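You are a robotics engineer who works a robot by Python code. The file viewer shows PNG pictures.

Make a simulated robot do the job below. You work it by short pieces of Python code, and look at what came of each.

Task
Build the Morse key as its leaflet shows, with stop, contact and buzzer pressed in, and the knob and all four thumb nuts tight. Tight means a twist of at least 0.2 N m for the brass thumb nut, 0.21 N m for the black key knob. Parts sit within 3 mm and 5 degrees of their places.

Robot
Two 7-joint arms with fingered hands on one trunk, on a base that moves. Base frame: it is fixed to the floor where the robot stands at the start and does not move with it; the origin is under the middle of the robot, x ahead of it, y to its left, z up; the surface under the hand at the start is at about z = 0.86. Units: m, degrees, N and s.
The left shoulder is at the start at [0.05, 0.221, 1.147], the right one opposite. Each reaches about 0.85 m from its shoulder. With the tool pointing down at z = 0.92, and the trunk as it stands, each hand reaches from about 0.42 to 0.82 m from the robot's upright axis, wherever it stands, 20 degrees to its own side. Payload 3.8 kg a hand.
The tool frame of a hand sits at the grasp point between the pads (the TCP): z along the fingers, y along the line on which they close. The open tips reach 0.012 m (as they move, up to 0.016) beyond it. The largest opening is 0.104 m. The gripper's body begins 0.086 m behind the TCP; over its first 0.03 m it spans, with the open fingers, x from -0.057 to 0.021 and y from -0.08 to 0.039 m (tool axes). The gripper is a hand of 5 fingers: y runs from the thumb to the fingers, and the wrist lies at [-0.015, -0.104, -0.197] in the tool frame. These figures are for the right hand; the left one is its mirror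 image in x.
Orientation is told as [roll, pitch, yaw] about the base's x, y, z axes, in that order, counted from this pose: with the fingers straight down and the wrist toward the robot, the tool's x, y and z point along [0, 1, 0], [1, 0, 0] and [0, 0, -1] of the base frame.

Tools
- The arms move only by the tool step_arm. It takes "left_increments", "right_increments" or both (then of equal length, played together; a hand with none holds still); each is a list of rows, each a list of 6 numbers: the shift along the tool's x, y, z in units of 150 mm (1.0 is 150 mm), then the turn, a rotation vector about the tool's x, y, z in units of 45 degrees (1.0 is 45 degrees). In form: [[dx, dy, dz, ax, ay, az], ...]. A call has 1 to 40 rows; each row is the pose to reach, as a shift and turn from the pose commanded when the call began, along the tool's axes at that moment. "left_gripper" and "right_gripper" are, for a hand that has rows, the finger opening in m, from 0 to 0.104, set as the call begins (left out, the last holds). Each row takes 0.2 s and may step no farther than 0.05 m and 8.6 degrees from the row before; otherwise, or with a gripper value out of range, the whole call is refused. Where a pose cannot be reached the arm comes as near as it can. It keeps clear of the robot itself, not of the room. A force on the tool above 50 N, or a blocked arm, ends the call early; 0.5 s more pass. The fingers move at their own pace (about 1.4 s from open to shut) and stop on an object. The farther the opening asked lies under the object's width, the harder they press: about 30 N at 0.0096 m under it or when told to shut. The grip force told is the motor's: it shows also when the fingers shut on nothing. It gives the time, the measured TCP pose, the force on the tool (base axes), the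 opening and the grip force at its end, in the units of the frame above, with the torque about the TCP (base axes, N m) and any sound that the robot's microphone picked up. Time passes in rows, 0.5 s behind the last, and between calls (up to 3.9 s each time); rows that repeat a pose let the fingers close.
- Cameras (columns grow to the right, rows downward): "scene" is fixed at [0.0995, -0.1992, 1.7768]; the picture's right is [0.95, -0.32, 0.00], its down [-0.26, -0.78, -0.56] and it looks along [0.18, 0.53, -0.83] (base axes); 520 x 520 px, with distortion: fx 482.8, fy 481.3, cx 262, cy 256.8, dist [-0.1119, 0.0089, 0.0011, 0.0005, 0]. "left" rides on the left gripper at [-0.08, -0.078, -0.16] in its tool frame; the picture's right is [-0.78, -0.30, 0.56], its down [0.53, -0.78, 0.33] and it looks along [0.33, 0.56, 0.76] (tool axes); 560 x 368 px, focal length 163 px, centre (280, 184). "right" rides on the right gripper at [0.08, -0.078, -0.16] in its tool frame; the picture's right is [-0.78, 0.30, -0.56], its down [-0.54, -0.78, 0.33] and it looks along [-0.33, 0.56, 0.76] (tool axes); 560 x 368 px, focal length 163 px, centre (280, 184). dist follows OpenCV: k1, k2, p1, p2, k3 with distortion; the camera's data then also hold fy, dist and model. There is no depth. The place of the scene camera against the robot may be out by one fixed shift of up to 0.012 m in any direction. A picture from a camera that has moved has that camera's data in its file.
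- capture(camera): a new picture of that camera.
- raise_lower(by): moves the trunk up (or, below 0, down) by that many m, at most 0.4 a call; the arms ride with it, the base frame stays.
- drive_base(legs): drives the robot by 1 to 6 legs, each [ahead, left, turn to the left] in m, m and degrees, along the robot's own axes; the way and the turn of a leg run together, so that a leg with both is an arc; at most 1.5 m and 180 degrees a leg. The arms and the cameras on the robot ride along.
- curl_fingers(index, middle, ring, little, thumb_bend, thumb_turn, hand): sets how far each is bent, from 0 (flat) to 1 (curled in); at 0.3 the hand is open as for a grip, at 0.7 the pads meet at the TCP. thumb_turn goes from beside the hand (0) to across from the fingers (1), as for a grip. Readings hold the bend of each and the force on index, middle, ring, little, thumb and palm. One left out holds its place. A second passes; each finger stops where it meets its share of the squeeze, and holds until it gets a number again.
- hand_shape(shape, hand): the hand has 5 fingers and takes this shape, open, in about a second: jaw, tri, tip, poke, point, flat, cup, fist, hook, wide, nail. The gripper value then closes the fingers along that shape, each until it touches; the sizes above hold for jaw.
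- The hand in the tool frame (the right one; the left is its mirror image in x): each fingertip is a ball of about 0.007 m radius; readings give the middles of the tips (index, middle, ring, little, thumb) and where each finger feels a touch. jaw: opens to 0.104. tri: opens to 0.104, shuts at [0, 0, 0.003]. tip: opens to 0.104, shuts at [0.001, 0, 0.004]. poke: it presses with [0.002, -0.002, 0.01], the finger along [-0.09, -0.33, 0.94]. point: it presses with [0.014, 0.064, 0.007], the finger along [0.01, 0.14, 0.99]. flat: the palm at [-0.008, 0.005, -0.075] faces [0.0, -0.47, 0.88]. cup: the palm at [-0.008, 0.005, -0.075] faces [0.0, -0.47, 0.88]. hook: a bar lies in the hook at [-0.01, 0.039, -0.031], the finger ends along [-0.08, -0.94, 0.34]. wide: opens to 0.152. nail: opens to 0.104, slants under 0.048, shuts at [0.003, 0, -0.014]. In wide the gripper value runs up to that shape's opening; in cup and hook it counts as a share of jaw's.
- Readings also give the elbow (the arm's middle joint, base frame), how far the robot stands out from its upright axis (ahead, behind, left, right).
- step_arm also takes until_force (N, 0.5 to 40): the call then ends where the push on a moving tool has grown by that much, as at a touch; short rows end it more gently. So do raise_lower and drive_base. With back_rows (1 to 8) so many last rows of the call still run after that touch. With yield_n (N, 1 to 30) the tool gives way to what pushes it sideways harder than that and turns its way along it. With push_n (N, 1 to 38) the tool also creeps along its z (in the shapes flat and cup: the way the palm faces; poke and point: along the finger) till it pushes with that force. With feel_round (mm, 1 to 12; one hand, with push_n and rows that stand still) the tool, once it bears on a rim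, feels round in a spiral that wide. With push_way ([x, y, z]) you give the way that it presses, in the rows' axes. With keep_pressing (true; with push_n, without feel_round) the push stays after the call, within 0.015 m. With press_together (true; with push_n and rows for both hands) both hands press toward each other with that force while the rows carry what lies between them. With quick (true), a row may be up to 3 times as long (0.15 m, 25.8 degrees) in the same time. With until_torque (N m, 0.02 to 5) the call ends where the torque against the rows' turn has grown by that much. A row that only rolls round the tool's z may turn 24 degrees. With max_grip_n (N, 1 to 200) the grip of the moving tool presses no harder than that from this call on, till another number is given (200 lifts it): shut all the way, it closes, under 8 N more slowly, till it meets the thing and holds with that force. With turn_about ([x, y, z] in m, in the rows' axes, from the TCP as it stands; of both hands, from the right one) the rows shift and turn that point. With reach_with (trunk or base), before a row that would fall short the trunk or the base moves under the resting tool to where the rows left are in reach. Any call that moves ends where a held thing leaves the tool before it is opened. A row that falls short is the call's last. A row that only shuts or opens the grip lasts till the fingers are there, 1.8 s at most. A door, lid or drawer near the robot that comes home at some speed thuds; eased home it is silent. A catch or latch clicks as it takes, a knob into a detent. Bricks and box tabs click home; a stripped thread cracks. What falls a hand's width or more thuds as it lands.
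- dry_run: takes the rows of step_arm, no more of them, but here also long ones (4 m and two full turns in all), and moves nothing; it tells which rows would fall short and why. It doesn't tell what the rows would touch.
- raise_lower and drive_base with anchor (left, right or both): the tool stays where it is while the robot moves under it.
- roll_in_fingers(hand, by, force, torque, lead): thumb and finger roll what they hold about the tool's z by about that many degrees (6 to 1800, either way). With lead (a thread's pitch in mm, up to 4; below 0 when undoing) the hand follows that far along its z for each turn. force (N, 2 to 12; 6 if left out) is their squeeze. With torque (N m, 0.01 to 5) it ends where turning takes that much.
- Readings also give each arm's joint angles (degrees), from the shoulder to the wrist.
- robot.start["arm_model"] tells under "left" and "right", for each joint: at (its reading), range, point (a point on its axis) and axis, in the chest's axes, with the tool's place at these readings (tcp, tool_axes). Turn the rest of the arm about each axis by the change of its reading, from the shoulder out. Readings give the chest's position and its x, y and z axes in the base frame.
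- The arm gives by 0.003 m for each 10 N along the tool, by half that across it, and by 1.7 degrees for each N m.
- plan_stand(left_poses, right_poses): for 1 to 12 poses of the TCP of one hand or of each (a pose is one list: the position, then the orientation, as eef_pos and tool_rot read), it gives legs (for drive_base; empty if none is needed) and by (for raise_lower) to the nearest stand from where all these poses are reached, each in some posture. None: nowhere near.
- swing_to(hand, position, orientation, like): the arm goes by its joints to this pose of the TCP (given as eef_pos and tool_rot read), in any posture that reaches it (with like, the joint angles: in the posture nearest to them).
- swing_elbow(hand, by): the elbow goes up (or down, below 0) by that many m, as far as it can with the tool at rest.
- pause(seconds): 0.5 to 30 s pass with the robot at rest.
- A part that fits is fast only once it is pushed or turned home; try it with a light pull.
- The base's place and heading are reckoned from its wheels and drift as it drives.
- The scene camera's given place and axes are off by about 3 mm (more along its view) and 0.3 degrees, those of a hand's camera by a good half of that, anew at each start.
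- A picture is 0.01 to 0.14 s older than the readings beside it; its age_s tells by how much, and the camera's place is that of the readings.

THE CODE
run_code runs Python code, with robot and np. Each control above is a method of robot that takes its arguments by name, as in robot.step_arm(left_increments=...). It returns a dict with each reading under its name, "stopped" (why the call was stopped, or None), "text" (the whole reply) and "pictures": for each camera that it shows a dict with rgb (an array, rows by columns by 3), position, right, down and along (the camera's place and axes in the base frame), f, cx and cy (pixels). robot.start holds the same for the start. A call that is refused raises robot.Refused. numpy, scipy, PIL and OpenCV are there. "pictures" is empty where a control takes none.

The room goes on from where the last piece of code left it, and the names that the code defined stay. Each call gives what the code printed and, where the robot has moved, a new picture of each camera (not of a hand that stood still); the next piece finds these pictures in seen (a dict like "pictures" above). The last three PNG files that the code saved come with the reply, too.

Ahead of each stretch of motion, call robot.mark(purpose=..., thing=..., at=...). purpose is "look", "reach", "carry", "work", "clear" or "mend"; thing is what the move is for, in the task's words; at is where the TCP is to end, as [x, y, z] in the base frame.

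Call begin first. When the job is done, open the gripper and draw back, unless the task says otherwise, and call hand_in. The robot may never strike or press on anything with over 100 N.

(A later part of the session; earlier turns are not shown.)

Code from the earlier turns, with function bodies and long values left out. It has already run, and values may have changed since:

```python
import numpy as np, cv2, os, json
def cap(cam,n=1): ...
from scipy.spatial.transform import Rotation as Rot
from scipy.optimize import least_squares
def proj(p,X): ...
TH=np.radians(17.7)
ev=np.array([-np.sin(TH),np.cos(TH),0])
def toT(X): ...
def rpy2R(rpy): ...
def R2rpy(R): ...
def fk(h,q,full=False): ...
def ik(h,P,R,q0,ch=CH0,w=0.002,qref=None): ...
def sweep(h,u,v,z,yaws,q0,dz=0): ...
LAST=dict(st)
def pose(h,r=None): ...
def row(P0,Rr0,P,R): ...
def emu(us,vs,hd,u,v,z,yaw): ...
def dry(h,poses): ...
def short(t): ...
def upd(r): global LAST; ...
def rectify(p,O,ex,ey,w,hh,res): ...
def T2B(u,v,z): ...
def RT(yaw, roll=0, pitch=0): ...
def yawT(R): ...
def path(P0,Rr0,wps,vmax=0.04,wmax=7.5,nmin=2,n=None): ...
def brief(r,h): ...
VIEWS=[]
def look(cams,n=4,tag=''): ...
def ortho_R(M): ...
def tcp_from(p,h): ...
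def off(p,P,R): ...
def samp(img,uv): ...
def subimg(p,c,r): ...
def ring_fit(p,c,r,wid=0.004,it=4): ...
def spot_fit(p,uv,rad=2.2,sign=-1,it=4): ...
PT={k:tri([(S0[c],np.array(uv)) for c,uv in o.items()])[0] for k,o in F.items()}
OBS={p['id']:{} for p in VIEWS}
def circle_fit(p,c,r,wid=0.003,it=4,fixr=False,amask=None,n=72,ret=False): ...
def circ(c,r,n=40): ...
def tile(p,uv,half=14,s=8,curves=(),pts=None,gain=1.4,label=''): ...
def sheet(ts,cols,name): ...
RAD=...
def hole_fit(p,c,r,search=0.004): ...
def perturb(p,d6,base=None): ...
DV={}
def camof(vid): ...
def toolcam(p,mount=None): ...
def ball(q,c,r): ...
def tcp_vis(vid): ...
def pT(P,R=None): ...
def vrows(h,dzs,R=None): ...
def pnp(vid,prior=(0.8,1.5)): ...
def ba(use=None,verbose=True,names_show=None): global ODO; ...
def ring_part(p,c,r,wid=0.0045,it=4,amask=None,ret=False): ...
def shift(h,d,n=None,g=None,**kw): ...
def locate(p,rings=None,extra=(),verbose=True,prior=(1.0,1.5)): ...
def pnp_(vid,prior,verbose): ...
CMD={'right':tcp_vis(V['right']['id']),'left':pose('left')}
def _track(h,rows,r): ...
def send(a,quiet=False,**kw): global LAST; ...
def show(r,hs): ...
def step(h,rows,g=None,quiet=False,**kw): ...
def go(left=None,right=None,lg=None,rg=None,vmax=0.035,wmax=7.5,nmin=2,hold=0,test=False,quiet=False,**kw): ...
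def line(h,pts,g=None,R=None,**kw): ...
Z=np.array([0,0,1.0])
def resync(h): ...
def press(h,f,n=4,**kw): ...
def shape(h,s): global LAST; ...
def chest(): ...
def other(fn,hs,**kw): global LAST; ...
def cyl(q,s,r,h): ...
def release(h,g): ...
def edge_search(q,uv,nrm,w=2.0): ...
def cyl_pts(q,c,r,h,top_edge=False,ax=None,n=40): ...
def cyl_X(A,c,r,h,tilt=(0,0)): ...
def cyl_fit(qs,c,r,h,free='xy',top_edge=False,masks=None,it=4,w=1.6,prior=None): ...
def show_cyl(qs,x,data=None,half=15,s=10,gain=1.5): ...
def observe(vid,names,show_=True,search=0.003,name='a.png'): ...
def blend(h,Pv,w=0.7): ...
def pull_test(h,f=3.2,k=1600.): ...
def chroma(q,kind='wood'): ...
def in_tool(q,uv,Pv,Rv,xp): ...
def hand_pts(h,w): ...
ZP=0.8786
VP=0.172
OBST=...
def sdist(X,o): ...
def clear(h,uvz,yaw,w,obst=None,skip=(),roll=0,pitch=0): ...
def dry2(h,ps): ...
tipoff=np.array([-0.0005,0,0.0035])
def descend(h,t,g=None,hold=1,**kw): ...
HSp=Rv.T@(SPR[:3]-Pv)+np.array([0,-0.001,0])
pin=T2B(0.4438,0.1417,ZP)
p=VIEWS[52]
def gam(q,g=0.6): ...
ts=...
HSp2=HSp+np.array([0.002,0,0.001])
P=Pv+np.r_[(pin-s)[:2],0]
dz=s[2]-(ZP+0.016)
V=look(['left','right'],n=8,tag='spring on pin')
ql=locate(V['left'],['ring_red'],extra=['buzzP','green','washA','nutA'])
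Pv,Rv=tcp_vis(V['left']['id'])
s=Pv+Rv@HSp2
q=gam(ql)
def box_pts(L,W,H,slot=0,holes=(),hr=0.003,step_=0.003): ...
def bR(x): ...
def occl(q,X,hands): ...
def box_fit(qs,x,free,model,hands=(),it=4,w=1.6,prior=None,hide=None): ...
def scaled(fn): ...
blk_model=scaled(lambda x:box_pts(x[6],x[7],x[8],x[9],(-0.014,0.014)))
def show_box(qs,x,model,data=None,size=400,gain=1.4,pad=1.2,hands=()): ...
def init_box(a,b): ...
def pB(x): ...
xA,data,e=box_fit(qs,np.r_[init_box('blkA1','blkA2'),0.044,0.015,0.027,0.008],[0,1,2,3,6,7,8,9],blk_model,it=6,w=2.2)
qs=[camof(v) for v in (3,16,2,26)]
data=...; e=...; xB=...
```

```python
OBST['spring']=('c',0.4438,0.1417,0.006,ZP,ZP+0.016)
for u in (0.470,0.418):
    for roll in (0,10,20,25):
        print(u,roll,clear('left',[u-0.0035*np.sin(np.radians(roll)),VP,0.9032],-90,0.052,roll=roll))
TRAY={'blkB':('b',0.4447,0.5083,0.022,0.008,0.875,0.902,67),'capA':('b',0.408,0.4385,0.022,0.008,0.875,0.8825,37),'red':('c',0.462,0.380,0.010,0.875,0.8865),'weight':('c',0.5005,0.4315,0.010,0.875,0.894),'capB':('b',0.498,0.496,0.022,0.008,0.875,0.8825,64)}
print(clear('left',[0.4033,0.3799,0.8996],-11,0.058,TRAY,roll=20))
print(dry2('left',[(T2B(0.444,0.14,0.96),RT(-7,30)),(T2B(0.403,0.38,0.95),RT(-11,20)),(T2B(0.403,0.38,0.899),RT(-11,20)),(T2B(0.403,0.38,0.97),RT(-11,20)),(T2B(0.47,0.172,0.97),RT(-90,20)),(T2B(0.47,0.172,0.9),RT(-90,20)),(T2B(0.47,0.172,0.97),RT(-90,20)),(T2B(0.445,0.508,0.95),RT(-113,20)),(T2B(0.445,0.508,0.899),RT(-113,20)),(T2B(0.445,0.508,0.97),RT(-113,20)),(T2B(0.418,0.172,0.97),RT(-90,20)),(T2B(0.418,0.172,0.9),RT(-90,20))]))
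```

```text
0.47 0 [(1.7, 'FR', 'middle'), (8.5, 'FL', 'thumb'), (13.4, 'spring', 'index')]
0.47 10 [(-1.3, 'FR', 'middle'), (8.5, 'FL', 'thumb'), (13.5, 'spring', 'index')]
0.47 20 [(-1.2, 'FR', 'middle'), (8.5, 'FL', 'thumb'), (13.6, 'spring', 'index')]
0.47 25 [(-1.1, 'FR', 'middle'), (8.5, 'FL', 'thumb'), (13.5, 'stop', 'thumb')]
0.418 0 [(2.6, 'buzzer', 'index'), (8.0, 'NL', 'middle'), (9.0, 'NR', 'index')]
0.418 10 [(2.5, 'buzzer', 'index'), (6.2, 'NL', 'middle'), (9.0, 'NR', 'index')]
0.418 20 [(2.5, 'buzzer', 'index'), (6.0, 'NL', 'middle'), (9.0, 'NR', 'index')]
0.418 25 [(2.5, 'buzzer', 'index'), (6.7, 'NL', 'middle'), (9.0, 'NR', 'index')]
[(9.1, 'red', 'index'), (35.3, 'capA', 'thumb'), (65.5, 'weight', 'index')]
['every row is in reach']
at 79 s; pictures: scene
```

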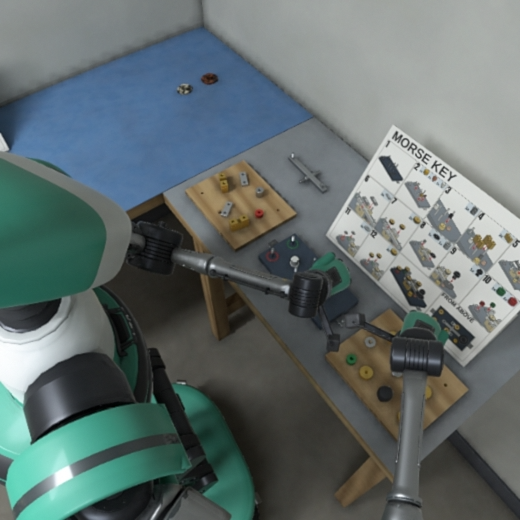

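```python
robot.mark(purpose='clear',thing='spring',at=(pose('left')[0]+Z*0.05).tolist())
r=release('left',0.019)
P,R=CMD['left']
r=line('left',[P+Z*0.005,P+Z*0.016,P+Z*0.032,P+Z*0.048],quiet=True)
yA=np.degrees(xA[3]); RA=RT(yA); g=xA[:3]-Z*0.005-RA@tipoff
robot.mark(purpose='reach',thing='bearing block',at=g.tolist())
P,R=CMD['left']
wp=[(P+Z*0.03+0.02*ev,R),(g+Z*0.075,RA),(g+Z*0.03,RA)]
r=go(left=wp,hold=1,lg=0.058)
print('elbow',pT(np.array(LAST['left_elbow'])))
V=look(['left','right'],tag='above blockA')
ql=locate(V['left'],['ring_green','ring_red'],extra=['red','blkA1','blkA2','capA1','capA2','weight','buzzP'])
qr=locate(V['right'],['ring_red','ring_green'],extra=['buzzP','nutA','nutB','nutD','washA'])
Pv,Rv=tcp_vis(V['left']['id']); print(pT(Pv,Rv),pT(*CMD['left']))
sheet([tile(ql,proj(ql,xA[:3])[0],45,6),tile(qr,proj(qr,pin+Z*0.008)[0],30,9,cyl(qr,pin+Z*0.016,0.006,0.016))],2,'a.png')
```

```text
left uvz=[0.4437 0.1375 0.8944] rot=[30.   0.1 -6.8] F=[0.5, 1.0, -0.3] Tq=[-0.01, -0.02, 0.0] w=0.0183 grip=0.0 ff=[0.0, 0.1, 0.0, 0.0, 0.0, 0.0] q= [39, 6, -54, 93, -15, -104, 35]
   t 80.1 stopped: None {'left_mean force': [0.07, -0.01, -0.11], 'right_mean force': [-0.14, 0.0, -0.02]} []
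   meas-cmd mm [-0.5  0.2  2.4]
left uvz=[0.4052 0.3835 0.9321] rot=[ -0.1   0.  -11.2] F=[0.5, -0.7, 0.0] Tq=[-0.01, 0.0, 0.01] w=0.0566 grip=0.0 ff=[0.1, 0.1, 0.0, 0.0, 0.1, 0.0] q= [-3, 36, 6, 130, 32, -83, 15]
   t 84.3 stopped: None {} []
   meas-cmd mm [1.7 3.1 1.5]
elbow [0.0322, 0.5397, 0.9905]
pnp 56 left [ 0.   0.3  0.2 -0.5 -0.6  0.2] {'ring_green': 0.09, 'ring_red': 0.14, 'red': 0.12, 'blkA1': 0.1, 'blkA2': 0.34, 'capA1': 4.02, 'capA2': 5.26, 'weight': 3.65, 'buzzP': 0.13}
pnp 57 right [ 0.7 -0.8  1.  -0.   0.3 -0.1] {'ring_red': 0.07, 'ring_green': 0.05, 'buzzP': 0.05, 'nutA': 0.09, 'nutB': 0.12, 'nutD': 0.08, 'washA': 0.05}
([0.4046, 0.3826, 0.9321], [-0.09, 0.04, -11.21]) ([0.4034, 0.3804, 0.9306], [-0.0, 0.0, -11.09])
at 84 s; pictures: scene, left, a.png
```

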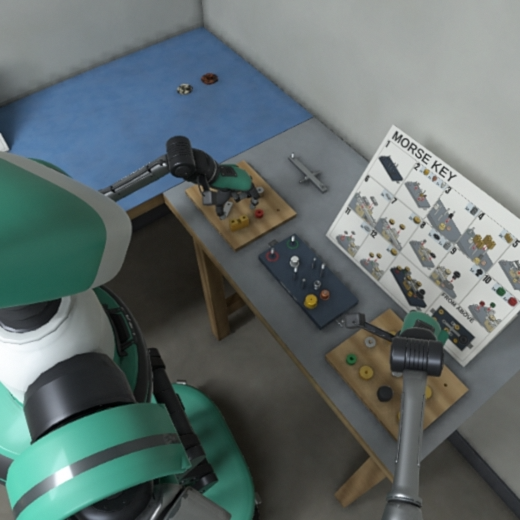

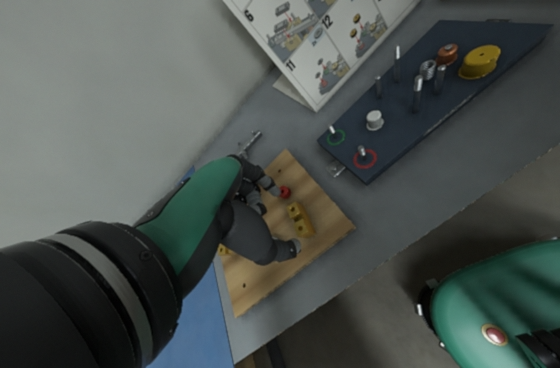

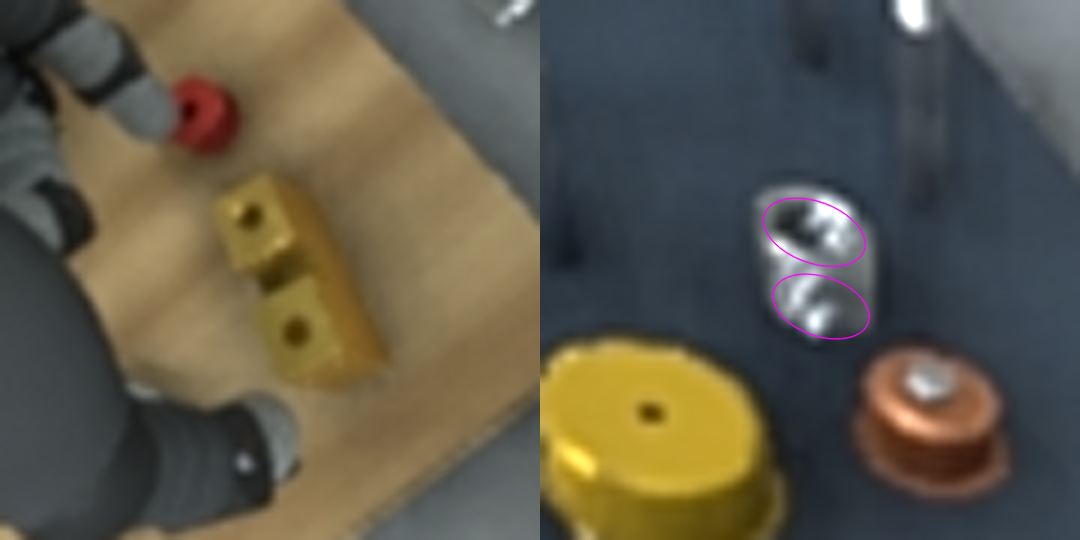

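```python
def hands_now(): return [(h,*pose(h),max(0.0,abs(LAST[h+'_fingertips'][0][1]-LAST[h+'_fingertips'][4][1])-0.014)) for h in ('left','right')]
def palm_hid(q,X):
    """hidden by the camera's own hand (palm and wrist), from a fixed outline in the picture"""
    uv=proj(q,X); poly=np.array([[316,158],[332,152],[370,178],[412,218],[560,228],[560,368],[390,368],[366,290],[340,245],[296,262],[280,240],[292,205],[300,175]],np.float32)
    if q['cam']=='left': poly[:,0]=559-poly[:,0]
    return np.array([cv2.pointPolygonTest(poly,(float(a),float(b)),True)>-3 for a,b in uv])
LM=['red','weight','blkA1','blkA2','blkB1','blkB2','capA1','capA2','capB1','capB2','buzzP','nutA','nutB','nutC','nutD','washA','washB','green','disc']
RG=['ring_green','ring_red']
def loc(p,extra=None,rings=None,verbose=True):
    q=camof(p['id']); ks=[k for k in (LM if extra is None else extra)]
    hs=hands_now(); p['hands']=hs; ok=[]
    for k in ks:
        X=np.vstack([PT[k],circ(PT[k],RAD[k] if k in RAD and k not in('green',) else 0.004,7)[:-1]])
        if (PT[k]-q['position'])@q['along']<0.04 or np.linalg.norm(PT[k]-q['position'])>0.42: continue
        if (occl(q,X,hs)|palm_hid(q,X)).any(): continue
        ok.append(k)
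    locate(p,RG if rings is None else rings,extra=ok,verbose=False)
    for it in range(3):
        q=camof(p['id']); o=OBS[p['id']]; e={k:np.linalg.norm(proj(q,PT[k])[0]-uv) for k,uv in o.items()}
        bad=[k for k in e if e[k]>0.7]
        if not bad: break
        o.pop(max(bad,key=e.get)); pnp_(p['id'],(1.0,1.5),False)
    if verbose: print('loc',p['id'],p['cam'],np.round(DV.get(p['id'],np.zeros(6)),1),{k:round(float(v),2) for k,v in e.items()})
    return camof(p['id'])
ql=loc(V['left']); Pv,Rv=tcp_vis(V['left']['id']); blend('left',Pv,0.8)
r=descend('left',g)
V=look(['left'],tag='at blockA'); ql=loc(V['left']); Pv,Rv=tcp_vis(V['left']['id']); print(pT(Pv,Rv),np.round(Rv.T@(xA[:3]-Pv),4))
off_=Rv.T@(xA[:3]-Pv)
if abs(off_[0]+0.0005)<0.002 and abs(off_[1])<0.003:
    r=step('left',[[0]*6],g=0.0,max_grip_n=16); print(r['left_fingertips'])
    V=look(['left'],tag='grip blockA'); ql=loc(V['left'],[k for k in LM if 'blkA' not in k]); Pv,Rv=tcp_vis(V['left']['id'])
    x,data,e=box_fit([ql],xA,[0,1,3],blk_model,hands=hands_now()); print(pB(x),e,pB(xA))
    sheet(show_box([ql],x,blk_model,size=600,gain=1.6),1,'a.png')
```

```text
loc 56 left [ 0.   0.3  0.3 -0.5 -0.5  0.1] {'ring_green': 0.08, 'ring_red': 0.12, 'blkA1': 0.13, 'blkA2': 0.37, 'buzzP': 0.12}
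left uvz=[0.4036 0.3783 0.9003] rot=[  0.    0.1 -11.2] F=[0.5, -0.4, 0.1] Tq=[0.01, 0.01, -0.03] w=0.0566 grip=0.0 ff=[0.0, 0.1, 0.0, 0.1, 0.1, 0.1] q= [-5, 34, 4, 127, 29, -78, 14]
   t 85.5 stopped: None {} []
   meas-cmd mm [ 0.2 -2.1 -0.3]
loc 58 left [ 0.4  0.2 -0.4 -1.2 -0.7 -0.6] {'ring_green': 0.05, 'ring_red': 0.04, 'blkA1': 0.18, 'blkA2': 0.17, 'buzzP': 0.1}
([0.4048, 0.3793, 0.9008], [0.02, 0.1, -11.19]) [ 0.0004 -0.0015 -0.0013]
left uvz=[0.4036 0.3784 0.9002] rot=[ -0.1   0.1 -11.1] F=[-1.3, 0.8, -0.4] Tq=[0.01, -0.04, -0.04] w=0.0373 grip=16.2 ff=[15.9, 0.0, 0.0, 0.0, 15.9, 0.0] q= [-5, 34, 4, 127, 29, -78, 14]
   t 87.2 stopped: None {'left_mean force': [-0.15, 0.01, -0.03], 'left_touch': [[-0.0001, 0.0202, 0.0038], None, None, None, [-0.0002, -0.024, 0.0029]], 'right_mean force': [0.12, -0.1, 0.15]} []
   meas-cmd mm [ 0.1 -2.  -0.4]
[[-0.0011, 0.0249, 0.004], [0.0082, -0.0036, -0.0533], [0.0255, -0.0068, -0.0608], [0.0356, -0.0088, -0.0671], [-0.0003, -0.0287, 0.0029]]
loc 59 left [ 0.5  0.2 -0.  -0.9  0.  -0.9] {'ring_green': 0.07, 'ring_red': 0.08, 'buzzP': 0.03}
([0.4029, 0.3795, 0.9021], [-11.1, 0.0, 0.0], [44.3, 15.9, 27.3, 8.3]) 0.13207796088141488 ([0.4033, 0.3799, 0.9021], [-11.1, 0.0, 0.0], [44.3, 15.9, 27.3, 8.3])
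at 87 s; pictures: scene, left, a.png
```

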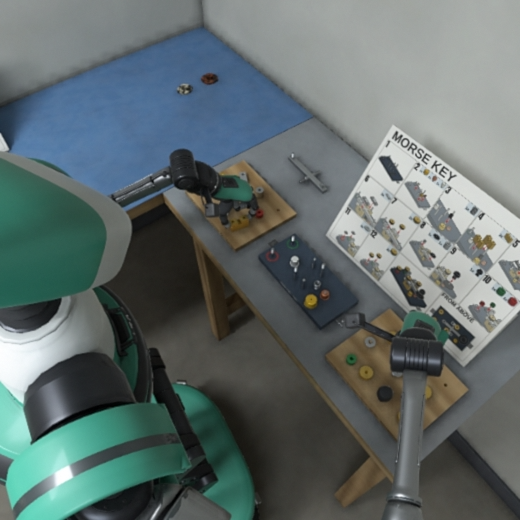

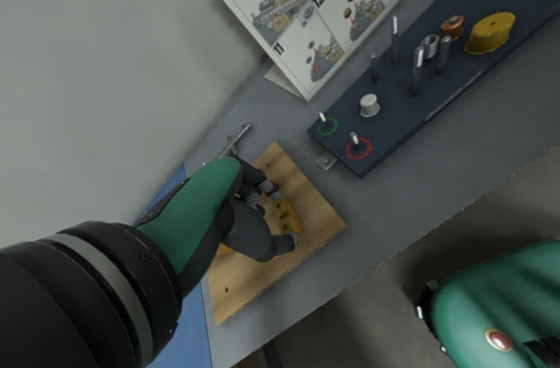

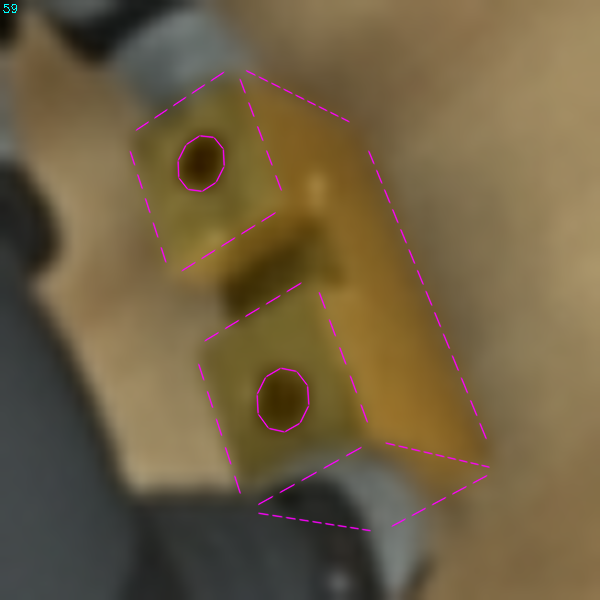

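```python
def plate_frame():
    m=np.array([[0,-0.0561],[0,0.0480],[-0.0351,-0.0520],[0.029,0.0920],[-0.029,0.0920]]); X=toT(np.array([PT[k] for k in ['h_copper','h_white','h_yellow','ring_green','ring_red']]))
    a=m-m.mean(0); b=X[:,:2]-X[:,:2].mean(0); ang=np.arctan2((a[:,0]*b[:,1]-a[:,1]*b[:,0]).sum(),(a*b).sum()); Rm=np.array([[np.cos(ang),-np.sin(ang)],[np.sin(ang),np.cos(ang)]])
    o=X[:,:2].mean(0)-Rm@m.mean(0); return o,ang,Rm,X[:,2].mean(),np.round((m@Rm.T+o-X[:,:2])*1000,2)
def PL(a,b,z=0):
    o,ang,Rm,z0,_=plate_frame(); p=o+Rm@[a,b]; return T2B(p[0],p[1],z0+z)
print(plate_frame())
def to_tool(x,Pv,Rv): return Rv.T@(x[:3]-Pv),Rv.T@bR(x)
def from_tool(Hh,Pv,Rv,shape_):
    R=Rv@Hh[1]; Rt=Rot.from_euler('z',-TH).as_matrix()@R; yaw=np.arctan2(Rt[1,0],Rt[0,0]); rv=Rot.from_matrix(Rot.from_euler('z',-yaw).as_matrix()@Rt).as_rotvec()
    return np.r_[Pv+Rv@Hh[0],yaw,rv[:2],shape_]
def tcp_for(Hh,pos,yaw):
    R=bR(np.r_[0,0,0,yaw,0,0])@Hh[1].T; return pos-R@Hh[0],R
HA=to_tool(x,Pv,Rv); blend('left',Pv,0.8)
PANG=plate_frame()[1]
end,Rg=tcp_for(HA,PL(0.026,0,0.027),-np.pi/2+PANG)
robot.mark(purpose='carry',thing='bearing block',at=end.tolist())
P0,R0_=CMD['left']; hov=end+Z*0.057
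wp=[(P0+Z*0.04,R0_),(P0+Z*0.09,RT(-20)),(hov+Z*0.035,RT(-85)),(hov,Rg)]
go(left=wp,test=True)
r=go(left=wp,hold=2,vmax=0.03,wmax=7)
print('elbow',pT(np.array(LAST['left_elbow'])))
for k in ('blkA1','blkA2'): LM.remove(k)
V=look(['left','right'],tag='blockA over posts'); ql=loc(V['left']); qr=loc(V['right'])
Pv,Rv=tcp_vis(V['left']['id']); x0=from_tool(HA,Pv,Rv,xA[6:]); print(pB(x0))
x,data,e=box_fit([ql,qr],x0,[0,1,2,3,4,5],blk_model,hands=hands_now(),prior=[.001,.001,.001,.02,.03,.02,1,1,1,1]); print(pB(x),e,pT(PL(0.026,0)))
sheet(show_box([ql,qr],x,blk_model,size=600,gain=1.6,pad=1.8),2,'a.png')
```

```text
(array([0.44378596, 0.17168342]), np.float64(-0.0011151433955193164), array([[ 0.99999938,  0.00111514],
       [-0.00111514,  0.99999938]]), np.float64(0.878707033037687), array([[ 0.01,  0.01],
       [-0.02, -0.02],
       [ 0.03,  0.11],
       [-0.01, -0.05],
       [-0.  , -0.05]]))
15 rows: ['every row is in reach']
left uvz=[0.4692 0.1696 0.9602] rot=[ -0.2   0.  -90.1] F=[0.5, -0.3, -1.4] Tq=[-0.04, -0.04, 0.0] w=0.0373 grip=15.8 ff=[15.8, 0.1, 0.0, 0.0, 15.8, 0.0] q= [46, 22, -29, 86, 68, -91, -48]
   t 91.0 stopped: None {'left_mean force': [-0.03, 0.1, -1.58], 'left_touch': [[-0.001, 0.0197, 0.0037], None, None, None, [0.0005, -0.0242, 0.003]], 'right_mean force': [-0.13, 0.09, -0.1]} []
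   meas-cmd mm [-0.8 -0.  -0.8]
elbow [0.2213, 0.4352, 1.0424]
loc 60 left [ 0.8  1.  -0.6 -0.2  0.2  0.7] {'ring_green': 0.07, 'ring_red': 0.07, 'buzzP': 0.08, 'nutA': 0.1, 'nutB': 0.1, 'washA': 0.26, 'green': 0.48}
loc 61 right [ 0.6 -0.9  1.  -0.   0.   0.2] {'ring_green': 0.08, 'ring_red': 0.17, 'buzzP': 0.09, 'nutA': 0.09, 'nutB': 0.12, 'nutD': 0.05, 'washA': 0.03, 'green': 0.14}
([0.4696, 0.1705, 0.9627], [-90.0, -0.1, -0.1], [44.3, 15.9, 27.3, 8.3])
([0.4693, 0.1703, 0.9626], [-90.6, -0.2, -0.1], [44.3, 15.9, 27.3, 8.3]) 0.14395198292955597 [0.4698, 0.1717, 0.8787]
at 91 s; pictures: scene, left, a.png
```

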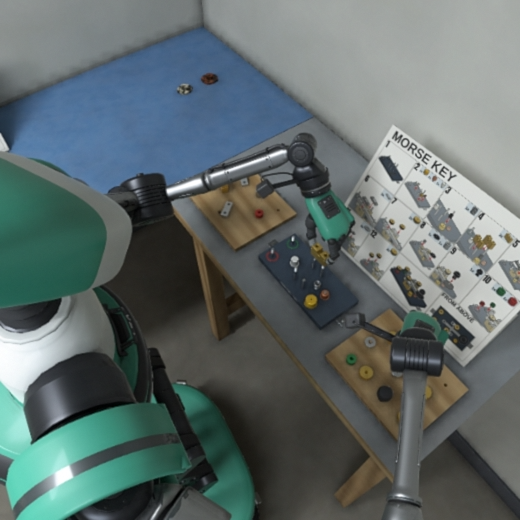

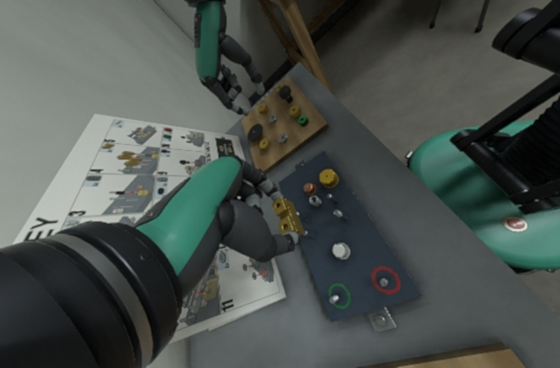

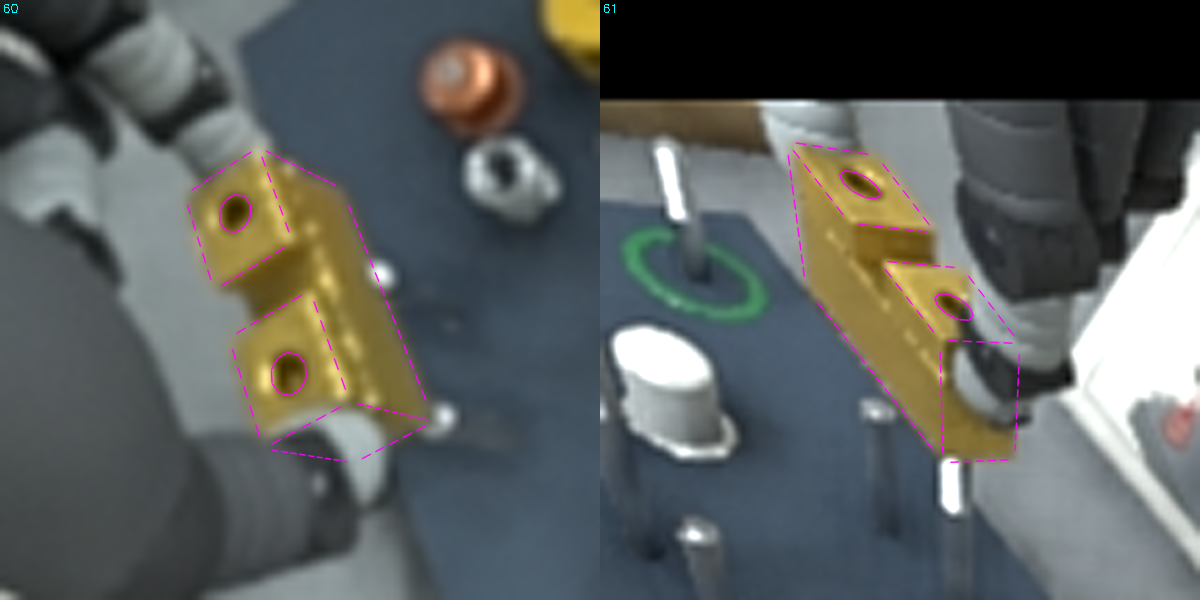

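```python
def slide(h,P,depth,f=3.0,R=None,first=0.0005,stp=0.004,**kw):
    n=int(np.ceil(depth/stp)); return line(h,[P-Z*first]+[P-Z*depth*(i+1)/n for i in range(n)],R=R,until_force=f,**kw)
xm=(x+x0)/2; CMD['left']=(Pv,CMD['left'][1])
P=Pv+np.r_[(PL(0.026,0)-xm[:3])[:2],0]; Rn=Rot.from_euler('z',0.25,degrees=True).as_matrix()@CMD['left'][1]
r=slide('left',P,xm[2]-(ZP+0.027)+0.001,R=Rn)
V=look(['left','right'],tag='blockA down'); ql=loc(V['left']); qr=loc(V['right'])
Pv,Rv=tcp_vis(V['left']['id']); x0=from_tool(HA,Pv,Rv,xA[6:]); print(pB(x0))
x,data,e=box_fit([ql,qr],x0,[0,1,2,3,4,5],blk_model,hands=hands_now(),prior=[.001,.001,.001,.02,.03,.02,1,1,1,1]); print(pB(x),e,pT(PL(0.026,0)))
sheet(show_box([ql,qr],x,blk_model,size=600,gain=1.6,pad=1.8),2,'a.png')
```

```text
left uvz=[0.4691 0.1703 0.9035] rot=[ -0.2   0.  -90. ] F=[-1.0, -0.3, -1.1] Tq=[-0.03, -0.01, -0.01] w=0.0372 grip=16.0 ff=[15.8, 0.0, 0.0, 0.0, 15.8, 0.0] q= [42, 22, -30, 83, 66, -86, -53]
   t 95.0 stopped: stopped in row 16 (left hand): the force on the tool changed by as much as was asked; the commanded pose now lies on the row's line, as far along as the tool got {'left_touch': [[-0.0003, 0.0198, 0.004], None, None, None, [0.0, -0.0239, 0.0035]]} []
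   meas-cmd mm [-0.9  0.6  0. ]
loc 62 left [ 1.   0.  -0.  -0.4 -0.2 -0.3] {'ring_green': 0.07, 'ring_red': 0.04, 'buzzP': 0.11, 'nutA': 0.22, 'nutB': 0.17, 'washA': 0.09, 'washB': 0.35, 'green': 0.16, 'disc': 0.16}
loc 63 right [ 0.7 -0.8  1.2 -0.2  0.1  0.4] {'ring_green': 0.07, 'ring_red': 0.29, 'buzzP': 0.06, 'nutA': 0.12, 'nutB': 0.1, 'nutD': 0.13, 'washA': 0.07, 'green': 0.17}
([0.4702, 0.172, 0.9064], [-89.9, -0.1, -0.1], [44.3, 15.9, 27.3, 8.3])
([0.4699, 0.1719, 0.9062], [-90.4, 0.7, -0.2], [44.3, 15.9, 27.3, 8.3]) 0.13532300940106223 [0.4698, 0.1717, 0.8787]
at 95 s; pictures: scene, left, a.png
```

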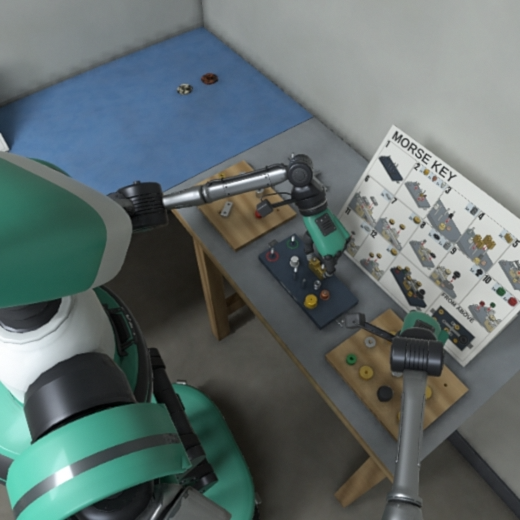

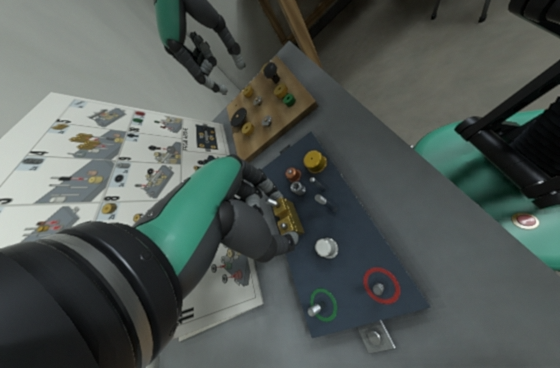

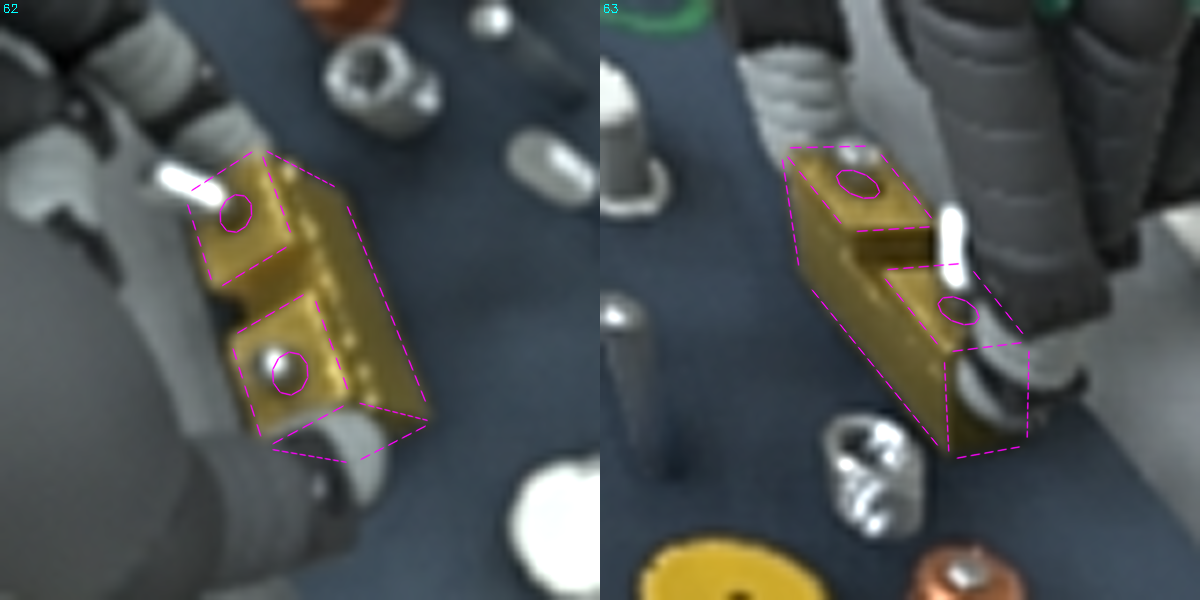

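```python
def lift(h,dz,g=None):
    P=CMD[h][0]; return line(h,[P+Z*dz*f for f in (0.12,0.38,0.7,1.0)],g,quiet=True)
robot.mark(purpose='clear',thing='bearing block',at=(pose('left')[0]+Z*0.05).tolist())
r=release('left',0.056)
yB=np.degrees(xB[3])-180; xB[3]=np.radians(yB); RB=RT(yB); g=xB[:3]-Z*0.005-RB@tipoff
robot.mark(purpose='reach',thing='bearing block',at=g.tolist())
P,R=CMD['left']
wp=[(P+Z*0.04,R),(P+Z*0.07,R),(g+Z*0.075,RB),(g+Z*0.03,RB)]
go(left=wp,test=True)
r=go(left=wp,hold=1)
print('elbow',pT(np.array(LAST['left_elbow'])))
V=look(['left','right'],tag='above blockB'); ql=loc(V['left']); qr=loc(V['right'])
Pv,Rv=tcp_vis(V['left']['id']); print(pT(Pv,Rv),pT(*CMD['left']))
x,data,e=box_fit([ql,camof(26),camof(3)],xB,[0,1,3],blk_model,hands=hands_now()); print(pB(x),e)
xB=x
sheet(show_box([ql],x,blk_model,size=600,gain=1.4,pad=1.6),2,'a.png')
```

```text
left uvz=[0.4694 0.1703 0.9031] rot=[ -0.2   0.  -90. ] F=[0.2, 0.3, -0.2] Tq=[0.02, 0.03, -0.03] w=0.0569 grip=0.0 ff=[0.0, 0.1, 0.1, 0.1, 0.0, 0.0] q= [42, 22, -30, 82, 66, -86, -53]
   t 96.5 stopped: None {'left_mean force': [-0.11, 0.01, -0.07], 'right_mean force': [0.14, -0.06, -0.06]} []
   meas-cmd mm [-0.7  0.5 -0.4]
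15 rows: ['every row is in reach']
left uvz=[0.4438 0.5076 0.9332] rot=[ 1.000e-01  2.000e-01 -1.128e+02] F=[0.1, -0.2, 0.9] Tq=[-0.03, 0.01, 0.03] w=0.0568 grip=0.0 ff=[0.0, 0.0, 0.0, 0.1, 0.1, 0.0] q= [45, 56, -28, 66, 96, -107, -104]
   t 100.0 stopped: None {} []
   meas-cmd mm [-1.3 -0.5  2.6]
elbow [0.1707, 0.5807, 1.1152]
loc 64 left [-0.2  0.6  1.  -0.4 -0.7 -0.5] {'blkB1': 0.07, 'capA1': 0.12, 'capA2': 0.1}
loc 65 right [ 0.6 -0.8  1.1 -0.1 -0.1  0.1] {'ring_green': 0.06, 'ring_red': 0.13, 'buzzP': 0.05, 'nutA': 0.15, 'nutB': 0.13, 'nutD': 0.07, 'washA': 0.06, 'green': 0.15}
([0.4452, 0.5072, 0.9338], [0.11, 0.22, -112.8]) ([0.4452, 0.5081, 0.9306], [0.0, 0.0, -113.07])
([0.4445, 0.5082, 0.9021], [-112.3, 0.0, 0.0], [44.3, 15.9, 27.3, 8.3]) 0.16116790465983846
at 100 s; pictures: scene, left, a.png
```

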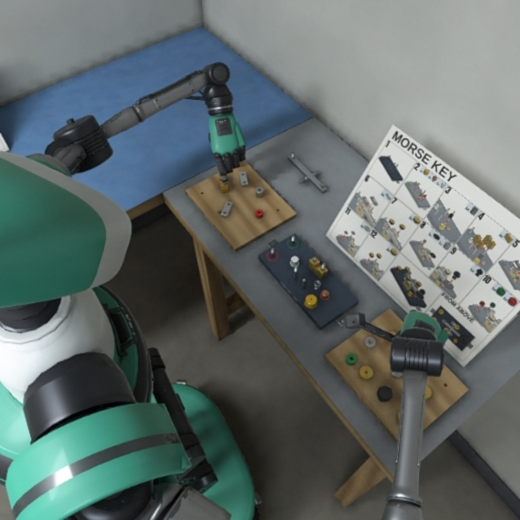

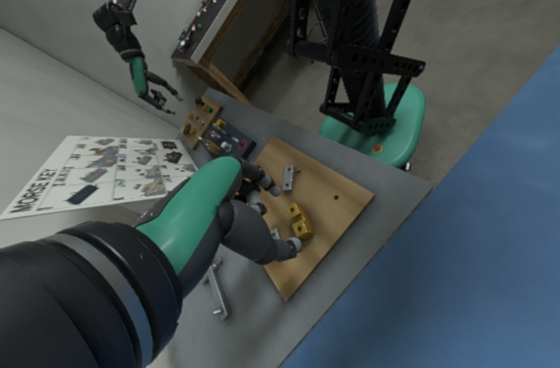

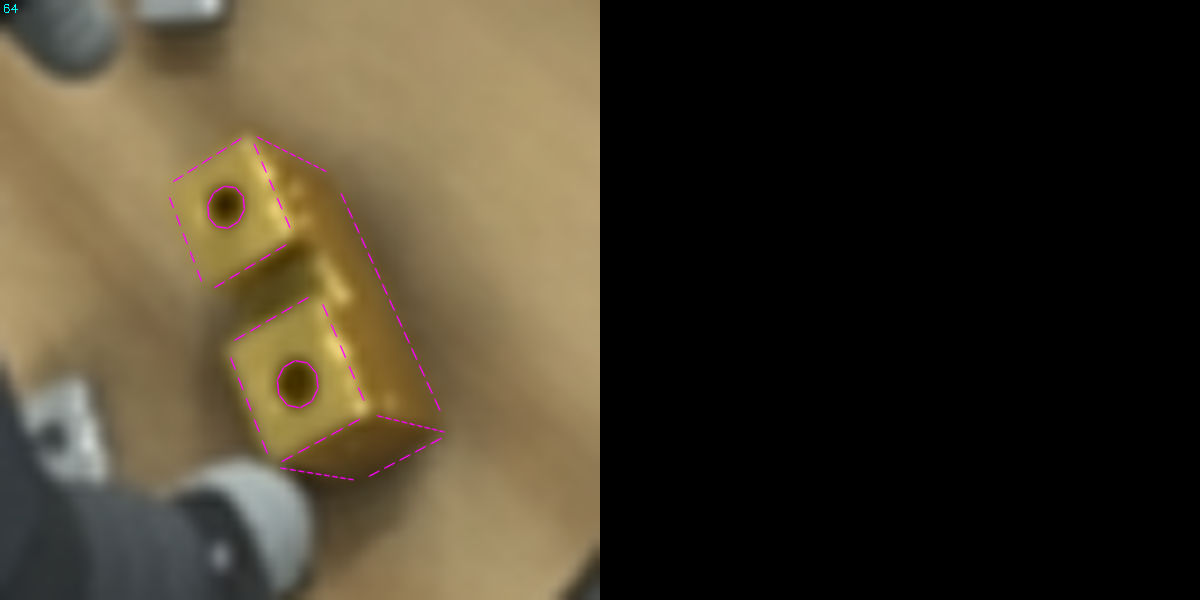

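```python
np.set_printoptions(suppress=True)
blend('left',Pv,0.6); RB=RT(np.degrees(xB[3])-0.2); g=xB[:3]-Z*0.0045-RB@tipoff
P=CMD['left'][0]; f=(1-np.cos(np.pi*np.arange(1,6)/5))/2
r=line('left',[P+(g-P)*np.array([min(1,2.2*a),min(1,2.2*a),a]) for a in f]+[g],R=RB)
r=step('left',[[0]*6],g=0.0,max_grip_n=16)
for k in ('blkB1','blkB2'): LM.remove(k)
V=look(['left'],tag='grip blockB'); ql=loc(V['left']); Pv,Rv=tcp_vis(V['left']['id'])
x,data,e=box_fit([ql],xB,[0,1,3],blk_model,hands=hands_now()); print(pB(x),e,pB(xB))
HBk=to_tool(x,Pv,Rv); print(np.round(HBk[0],4),np.round(HA[0],4))
sheet(show_box([ql],x,blk_model,size=500,gain=1.6),1,'b.png')
if abs(HBk[0][0])<0.003 and r['left_width']>0.03:
    blend('left',Pv,0.8)
    end,Rg=tcp_for(HBk,PL(-0.026,0,0.027),-np.pi/2+PANG)
    robot.mark(purpose='carry',thing='bearing block',at=end.tolist())
    P0,R0_=CMD['left']; hov=end+Z*0.057
    wp=[(P0+Z*0.04,R0_),(P0+Z*0.085,R0_),(hov+Z*0.03,Rg),(hov,Rg)]
    r=go(left=wp,hold=2,vmax=0.03,wmax=7)
    V=look(['left','right'],tag='blockB over posts'); ql=loc(V['left']); qr=loc(V['right'])
    Pv,Rv=tcp_vis(V['left']['id']); x0=from_tool(HBk,Pv,Rv,xA[6:]); print(pB(x0))
    x,data,e=box_fit([ql,qr],x0,[0,1,2,3,4,5],blk_model,hands=hands_now(),prior=[.001,.001,.001,.02,.03,.02,1,1,1,1]); print(pB(x),e,pT(PL(-0.026,0)))
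    sheet(show_box([ql,qr],x,blk_model,size=600,gain=1.6,pad=1.8),2,'a.png')
```

```text
left uvz=[0.4429 0.507  0.8995] rot=[   0.     0.2 -112.4] F=[0.2, 0.0, -0.1] Tq=[0.02, -0.01, -0.01] w=0.0568 grip=0.1 ff=[0.0, 0.1, 0.0, 0.0, 0.1, 0.1] q= [42, 55, -28, 64, 94, -104, -106]
   t 101.3 stopped: None {} []
   meas-cmd mm [-2.  -1.  -1.6]
left uvz=[0.4428 0.5074 0.8997] rot=[   0.     0.1 -112.3] F=[0.0, -0.3, 0.2] Tq=[0.01, 0.0, 0.0] w=0.0368 grip=16.1 ff=[14.8, 0.0, 0.1, 0.0, 14.9, 0.1] q= [42, 55, -28, 64, 94, -104, -106]
   t 102.8 stopped: None {'left_mean force': [-0.06, -0.08, 0.24], 'left_touch': [[0.0003, 0.0207, 0.0037], None, None, None, [-0.0002, -0.0225, 0.003]], 'right_mean force': [0.0, 0.09, 0.13]} []
   meas-cmd mm [-2.1 -0.6 -1.4]
loc 66 left [ 0.7 -0.6  1.3  1.2  1.2 -0.5] {'capA1': 0.06, 'capA2': 0.11}
([0.4445, 0.5087, 0.9021], [-111.8, 0.0, 0.0], [44.3, 15.9, 27.3, 8.3]) 0.14693910617673608 ([0.4445, 0.5082, 0.9021], [-112.3, 0.0, 0.0], [44.3, 15.9, 27.3, 8.3])
[-0.0005 -0.0014 -0.0015] [-0.0002 -0.002  -0.0017]
left uvz=[0.4199 0.1728 0.9623] rot=[  0.    0.4 -90.4] F=[-0.5, 0.2, -2.5] Tq=[-0.04, -0.01, 0.02] w=0.0360 grip=15.4 ff=[15.7, 0.0, 0.2, 0.0, 15.7, 0.0] q= [47, 36, -40, 100, 78, -82, -39]
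   t 106.9 stopped: None {'left_mean force': [0.42, -0.07, -1.1], 'left_touch': [[0.0017, 0.0207, 0.0039], None, None, None, [0.0014, -0.0231, 0.0026]], 'right_mean force': [0.12, 0.17, -0.28]} []
   meas-cmd mm [1.6 2.5 1.1]
loc 67 left [ 0.6  0.1  0.7 -1.2  1.8  1.3] {'ring_green': 0.07, 'ring_red': 0.05, 'buzzP': 0.11, 'nutB': 0.07, 'washA': 0.25, 'green': 0.12}
loc 68 right [ 0.6 -0.8  1.1  0.1  0.  -0.1] {'ring_red': 0.04, 'buzzP': 0.09, 'nutA': 0.1, 'nutB': 0.11, 'nutD': 0.04, 'washA': 0.05, 'green': 0.16}
([0.4195, 0.1744, 0.9641], [-89.9, -0.0, 0.2], [44.3, 15.9, 27.3, 8.3])
([0.4212, 0.174, 0.9629], [-91.4, 0.6, 0.3], [44.3, 15.9, 27.3, 8.3]) 0.13878851294578481 [0.4178, 0.1717, 0.8787]
at 107 s; pictures: scene, left, b.png, a.png
```

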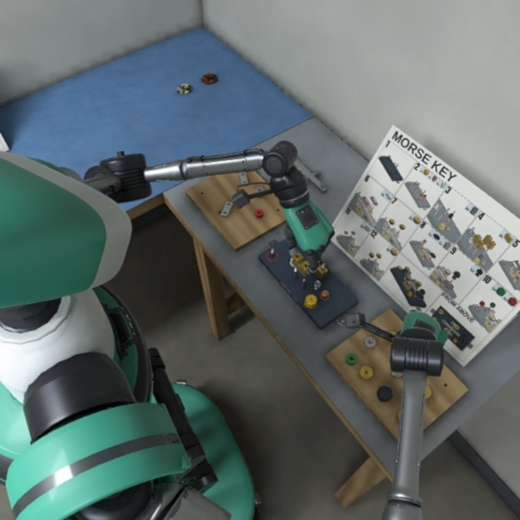

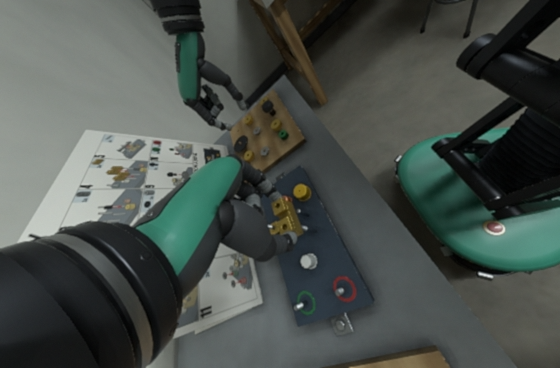

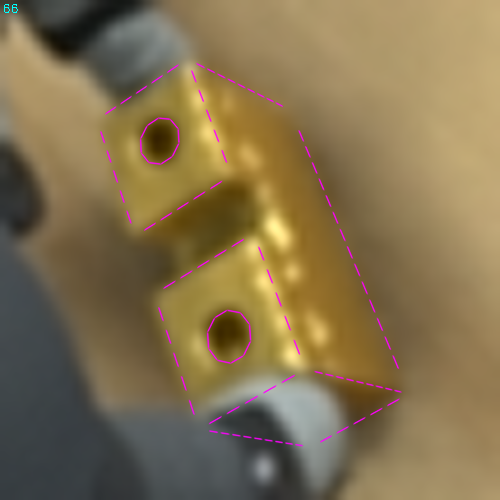

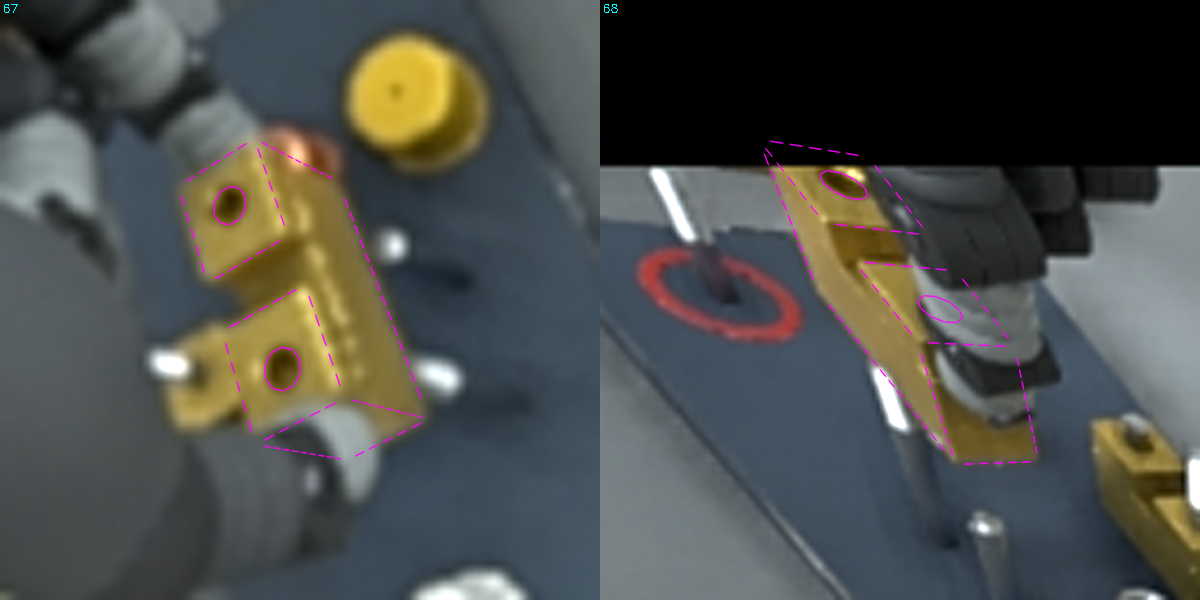

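```python
print(LAST['left_fingertips'])
x,data,e=box_fit([ql,qr],x,[0,1,2,3,4,5],blk_model,hands=hands_now(),prior=[.002,.002,.002,.05,.05,.03,1,1,1,1]); print(pB(x),e)
HBk=to_tool(x,Pv,Rv); print(np.round(HBk[0],4))
CMD['left']=(Pv,Rv)
P,Rn=tcp_for(HBk,PL(-0.026,0,0.027+0.0535),-np.pi/2+PANG); print(pT(P,Rn))
r=line('left',[Pv+(P-Pv)*0.6,P,P],R=Rn)
V=look(['left','right'],tag='blockB over posts2'); ql=loc(V['left']); qr=loc(V['right'])
Pv,Rv=tcp_vis(V['left']['id']); x0=from_tool(HBk,Pv,Rv,xA[6:]); print(pB(x0))
x,data,e=box_fit([ql,qr],x0,[0,1,2,3,4,5],blk_model,hands=hands_now(),prior=[.001,.001,.001,.02,.03,.02,1,1,1,1]); print(pB(x),e,pT(PL(-0.026,0)))
sheet(show_box([ql,qr],x,blk_model,size=600,gain=1.6,pad=1.8),2,'a.png')
```

```text
[[0.0007, 0.0249, 0.0033], [0.0075, -0.0019, -0.0591], [0.0253, -0.0039, -0.065], [0.0364, -0.0048, -0.0708], [0.0019, -0.0287, 0.0027]]
([0.4212, 0.1739, 0.9628], [-91.3, 0.6, 0.4], [44.3, 15.9, 27.3, 8.3]) 0.13704746881923174
[ 0.0012 -0.001  -0.0002]
([0.4166, 0.1707, 0.959], [-0.61, -0.12, -89.19])
left uvz=[0.4152 0.1699 0.9584] rot=[ -0.5  -0.3 -89.1] F=[0.4, 1.1, -1.4] Tq=[-0.02, -0.01, -0.02] w=0.0360 grip=16.0 ff=[15.9, 0.0, 0.1, 0.0, 15.9, 0.0] q= [46, 36, -40, 101, 78, -81, -38]
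   t 107.6 stopped: None {'left_touch': [[0.0005, 0.0215, 0.0039], None, None, None, [0.0021, -0.0235, 0.0032]]} []
   meas-cmd mm [-1.3 -0.8 -0.6]
loc 69 left [ 0.8  0.  -1.1 -0.7  0.9  0.5] {'ring_green': 0.1, 'ring_red': 0.09, 'buzzP': 0.2, 'nutB': 0.07, 'washA': 0.24, 'green': 0.14}
loc 70 right [ 0.7 -0.8  1.1  0.3 -0.  -0.2] {'ring_red': 0.05, 'buzzP': 0.15, 'nutA': 0.1, 'nutB': 0.11, 'nutD': 0.04, 'washA': 0.07, 'green': 0.13}
([0.4172, 0.1704, 0.9585], [-90.0, 0.2, -0.2], [44.3, 15.9, 27.3, 8.3])
([0.4176, 0.1704, 0.9589], [-91.1, -0.2, -0.8], [44.3, 15.9, 27.3, 8.3]) 0.15687836534933303 [0.4178, 0.1717, 0.8787]
at 108 s; pictures: scene, left, a.png
```

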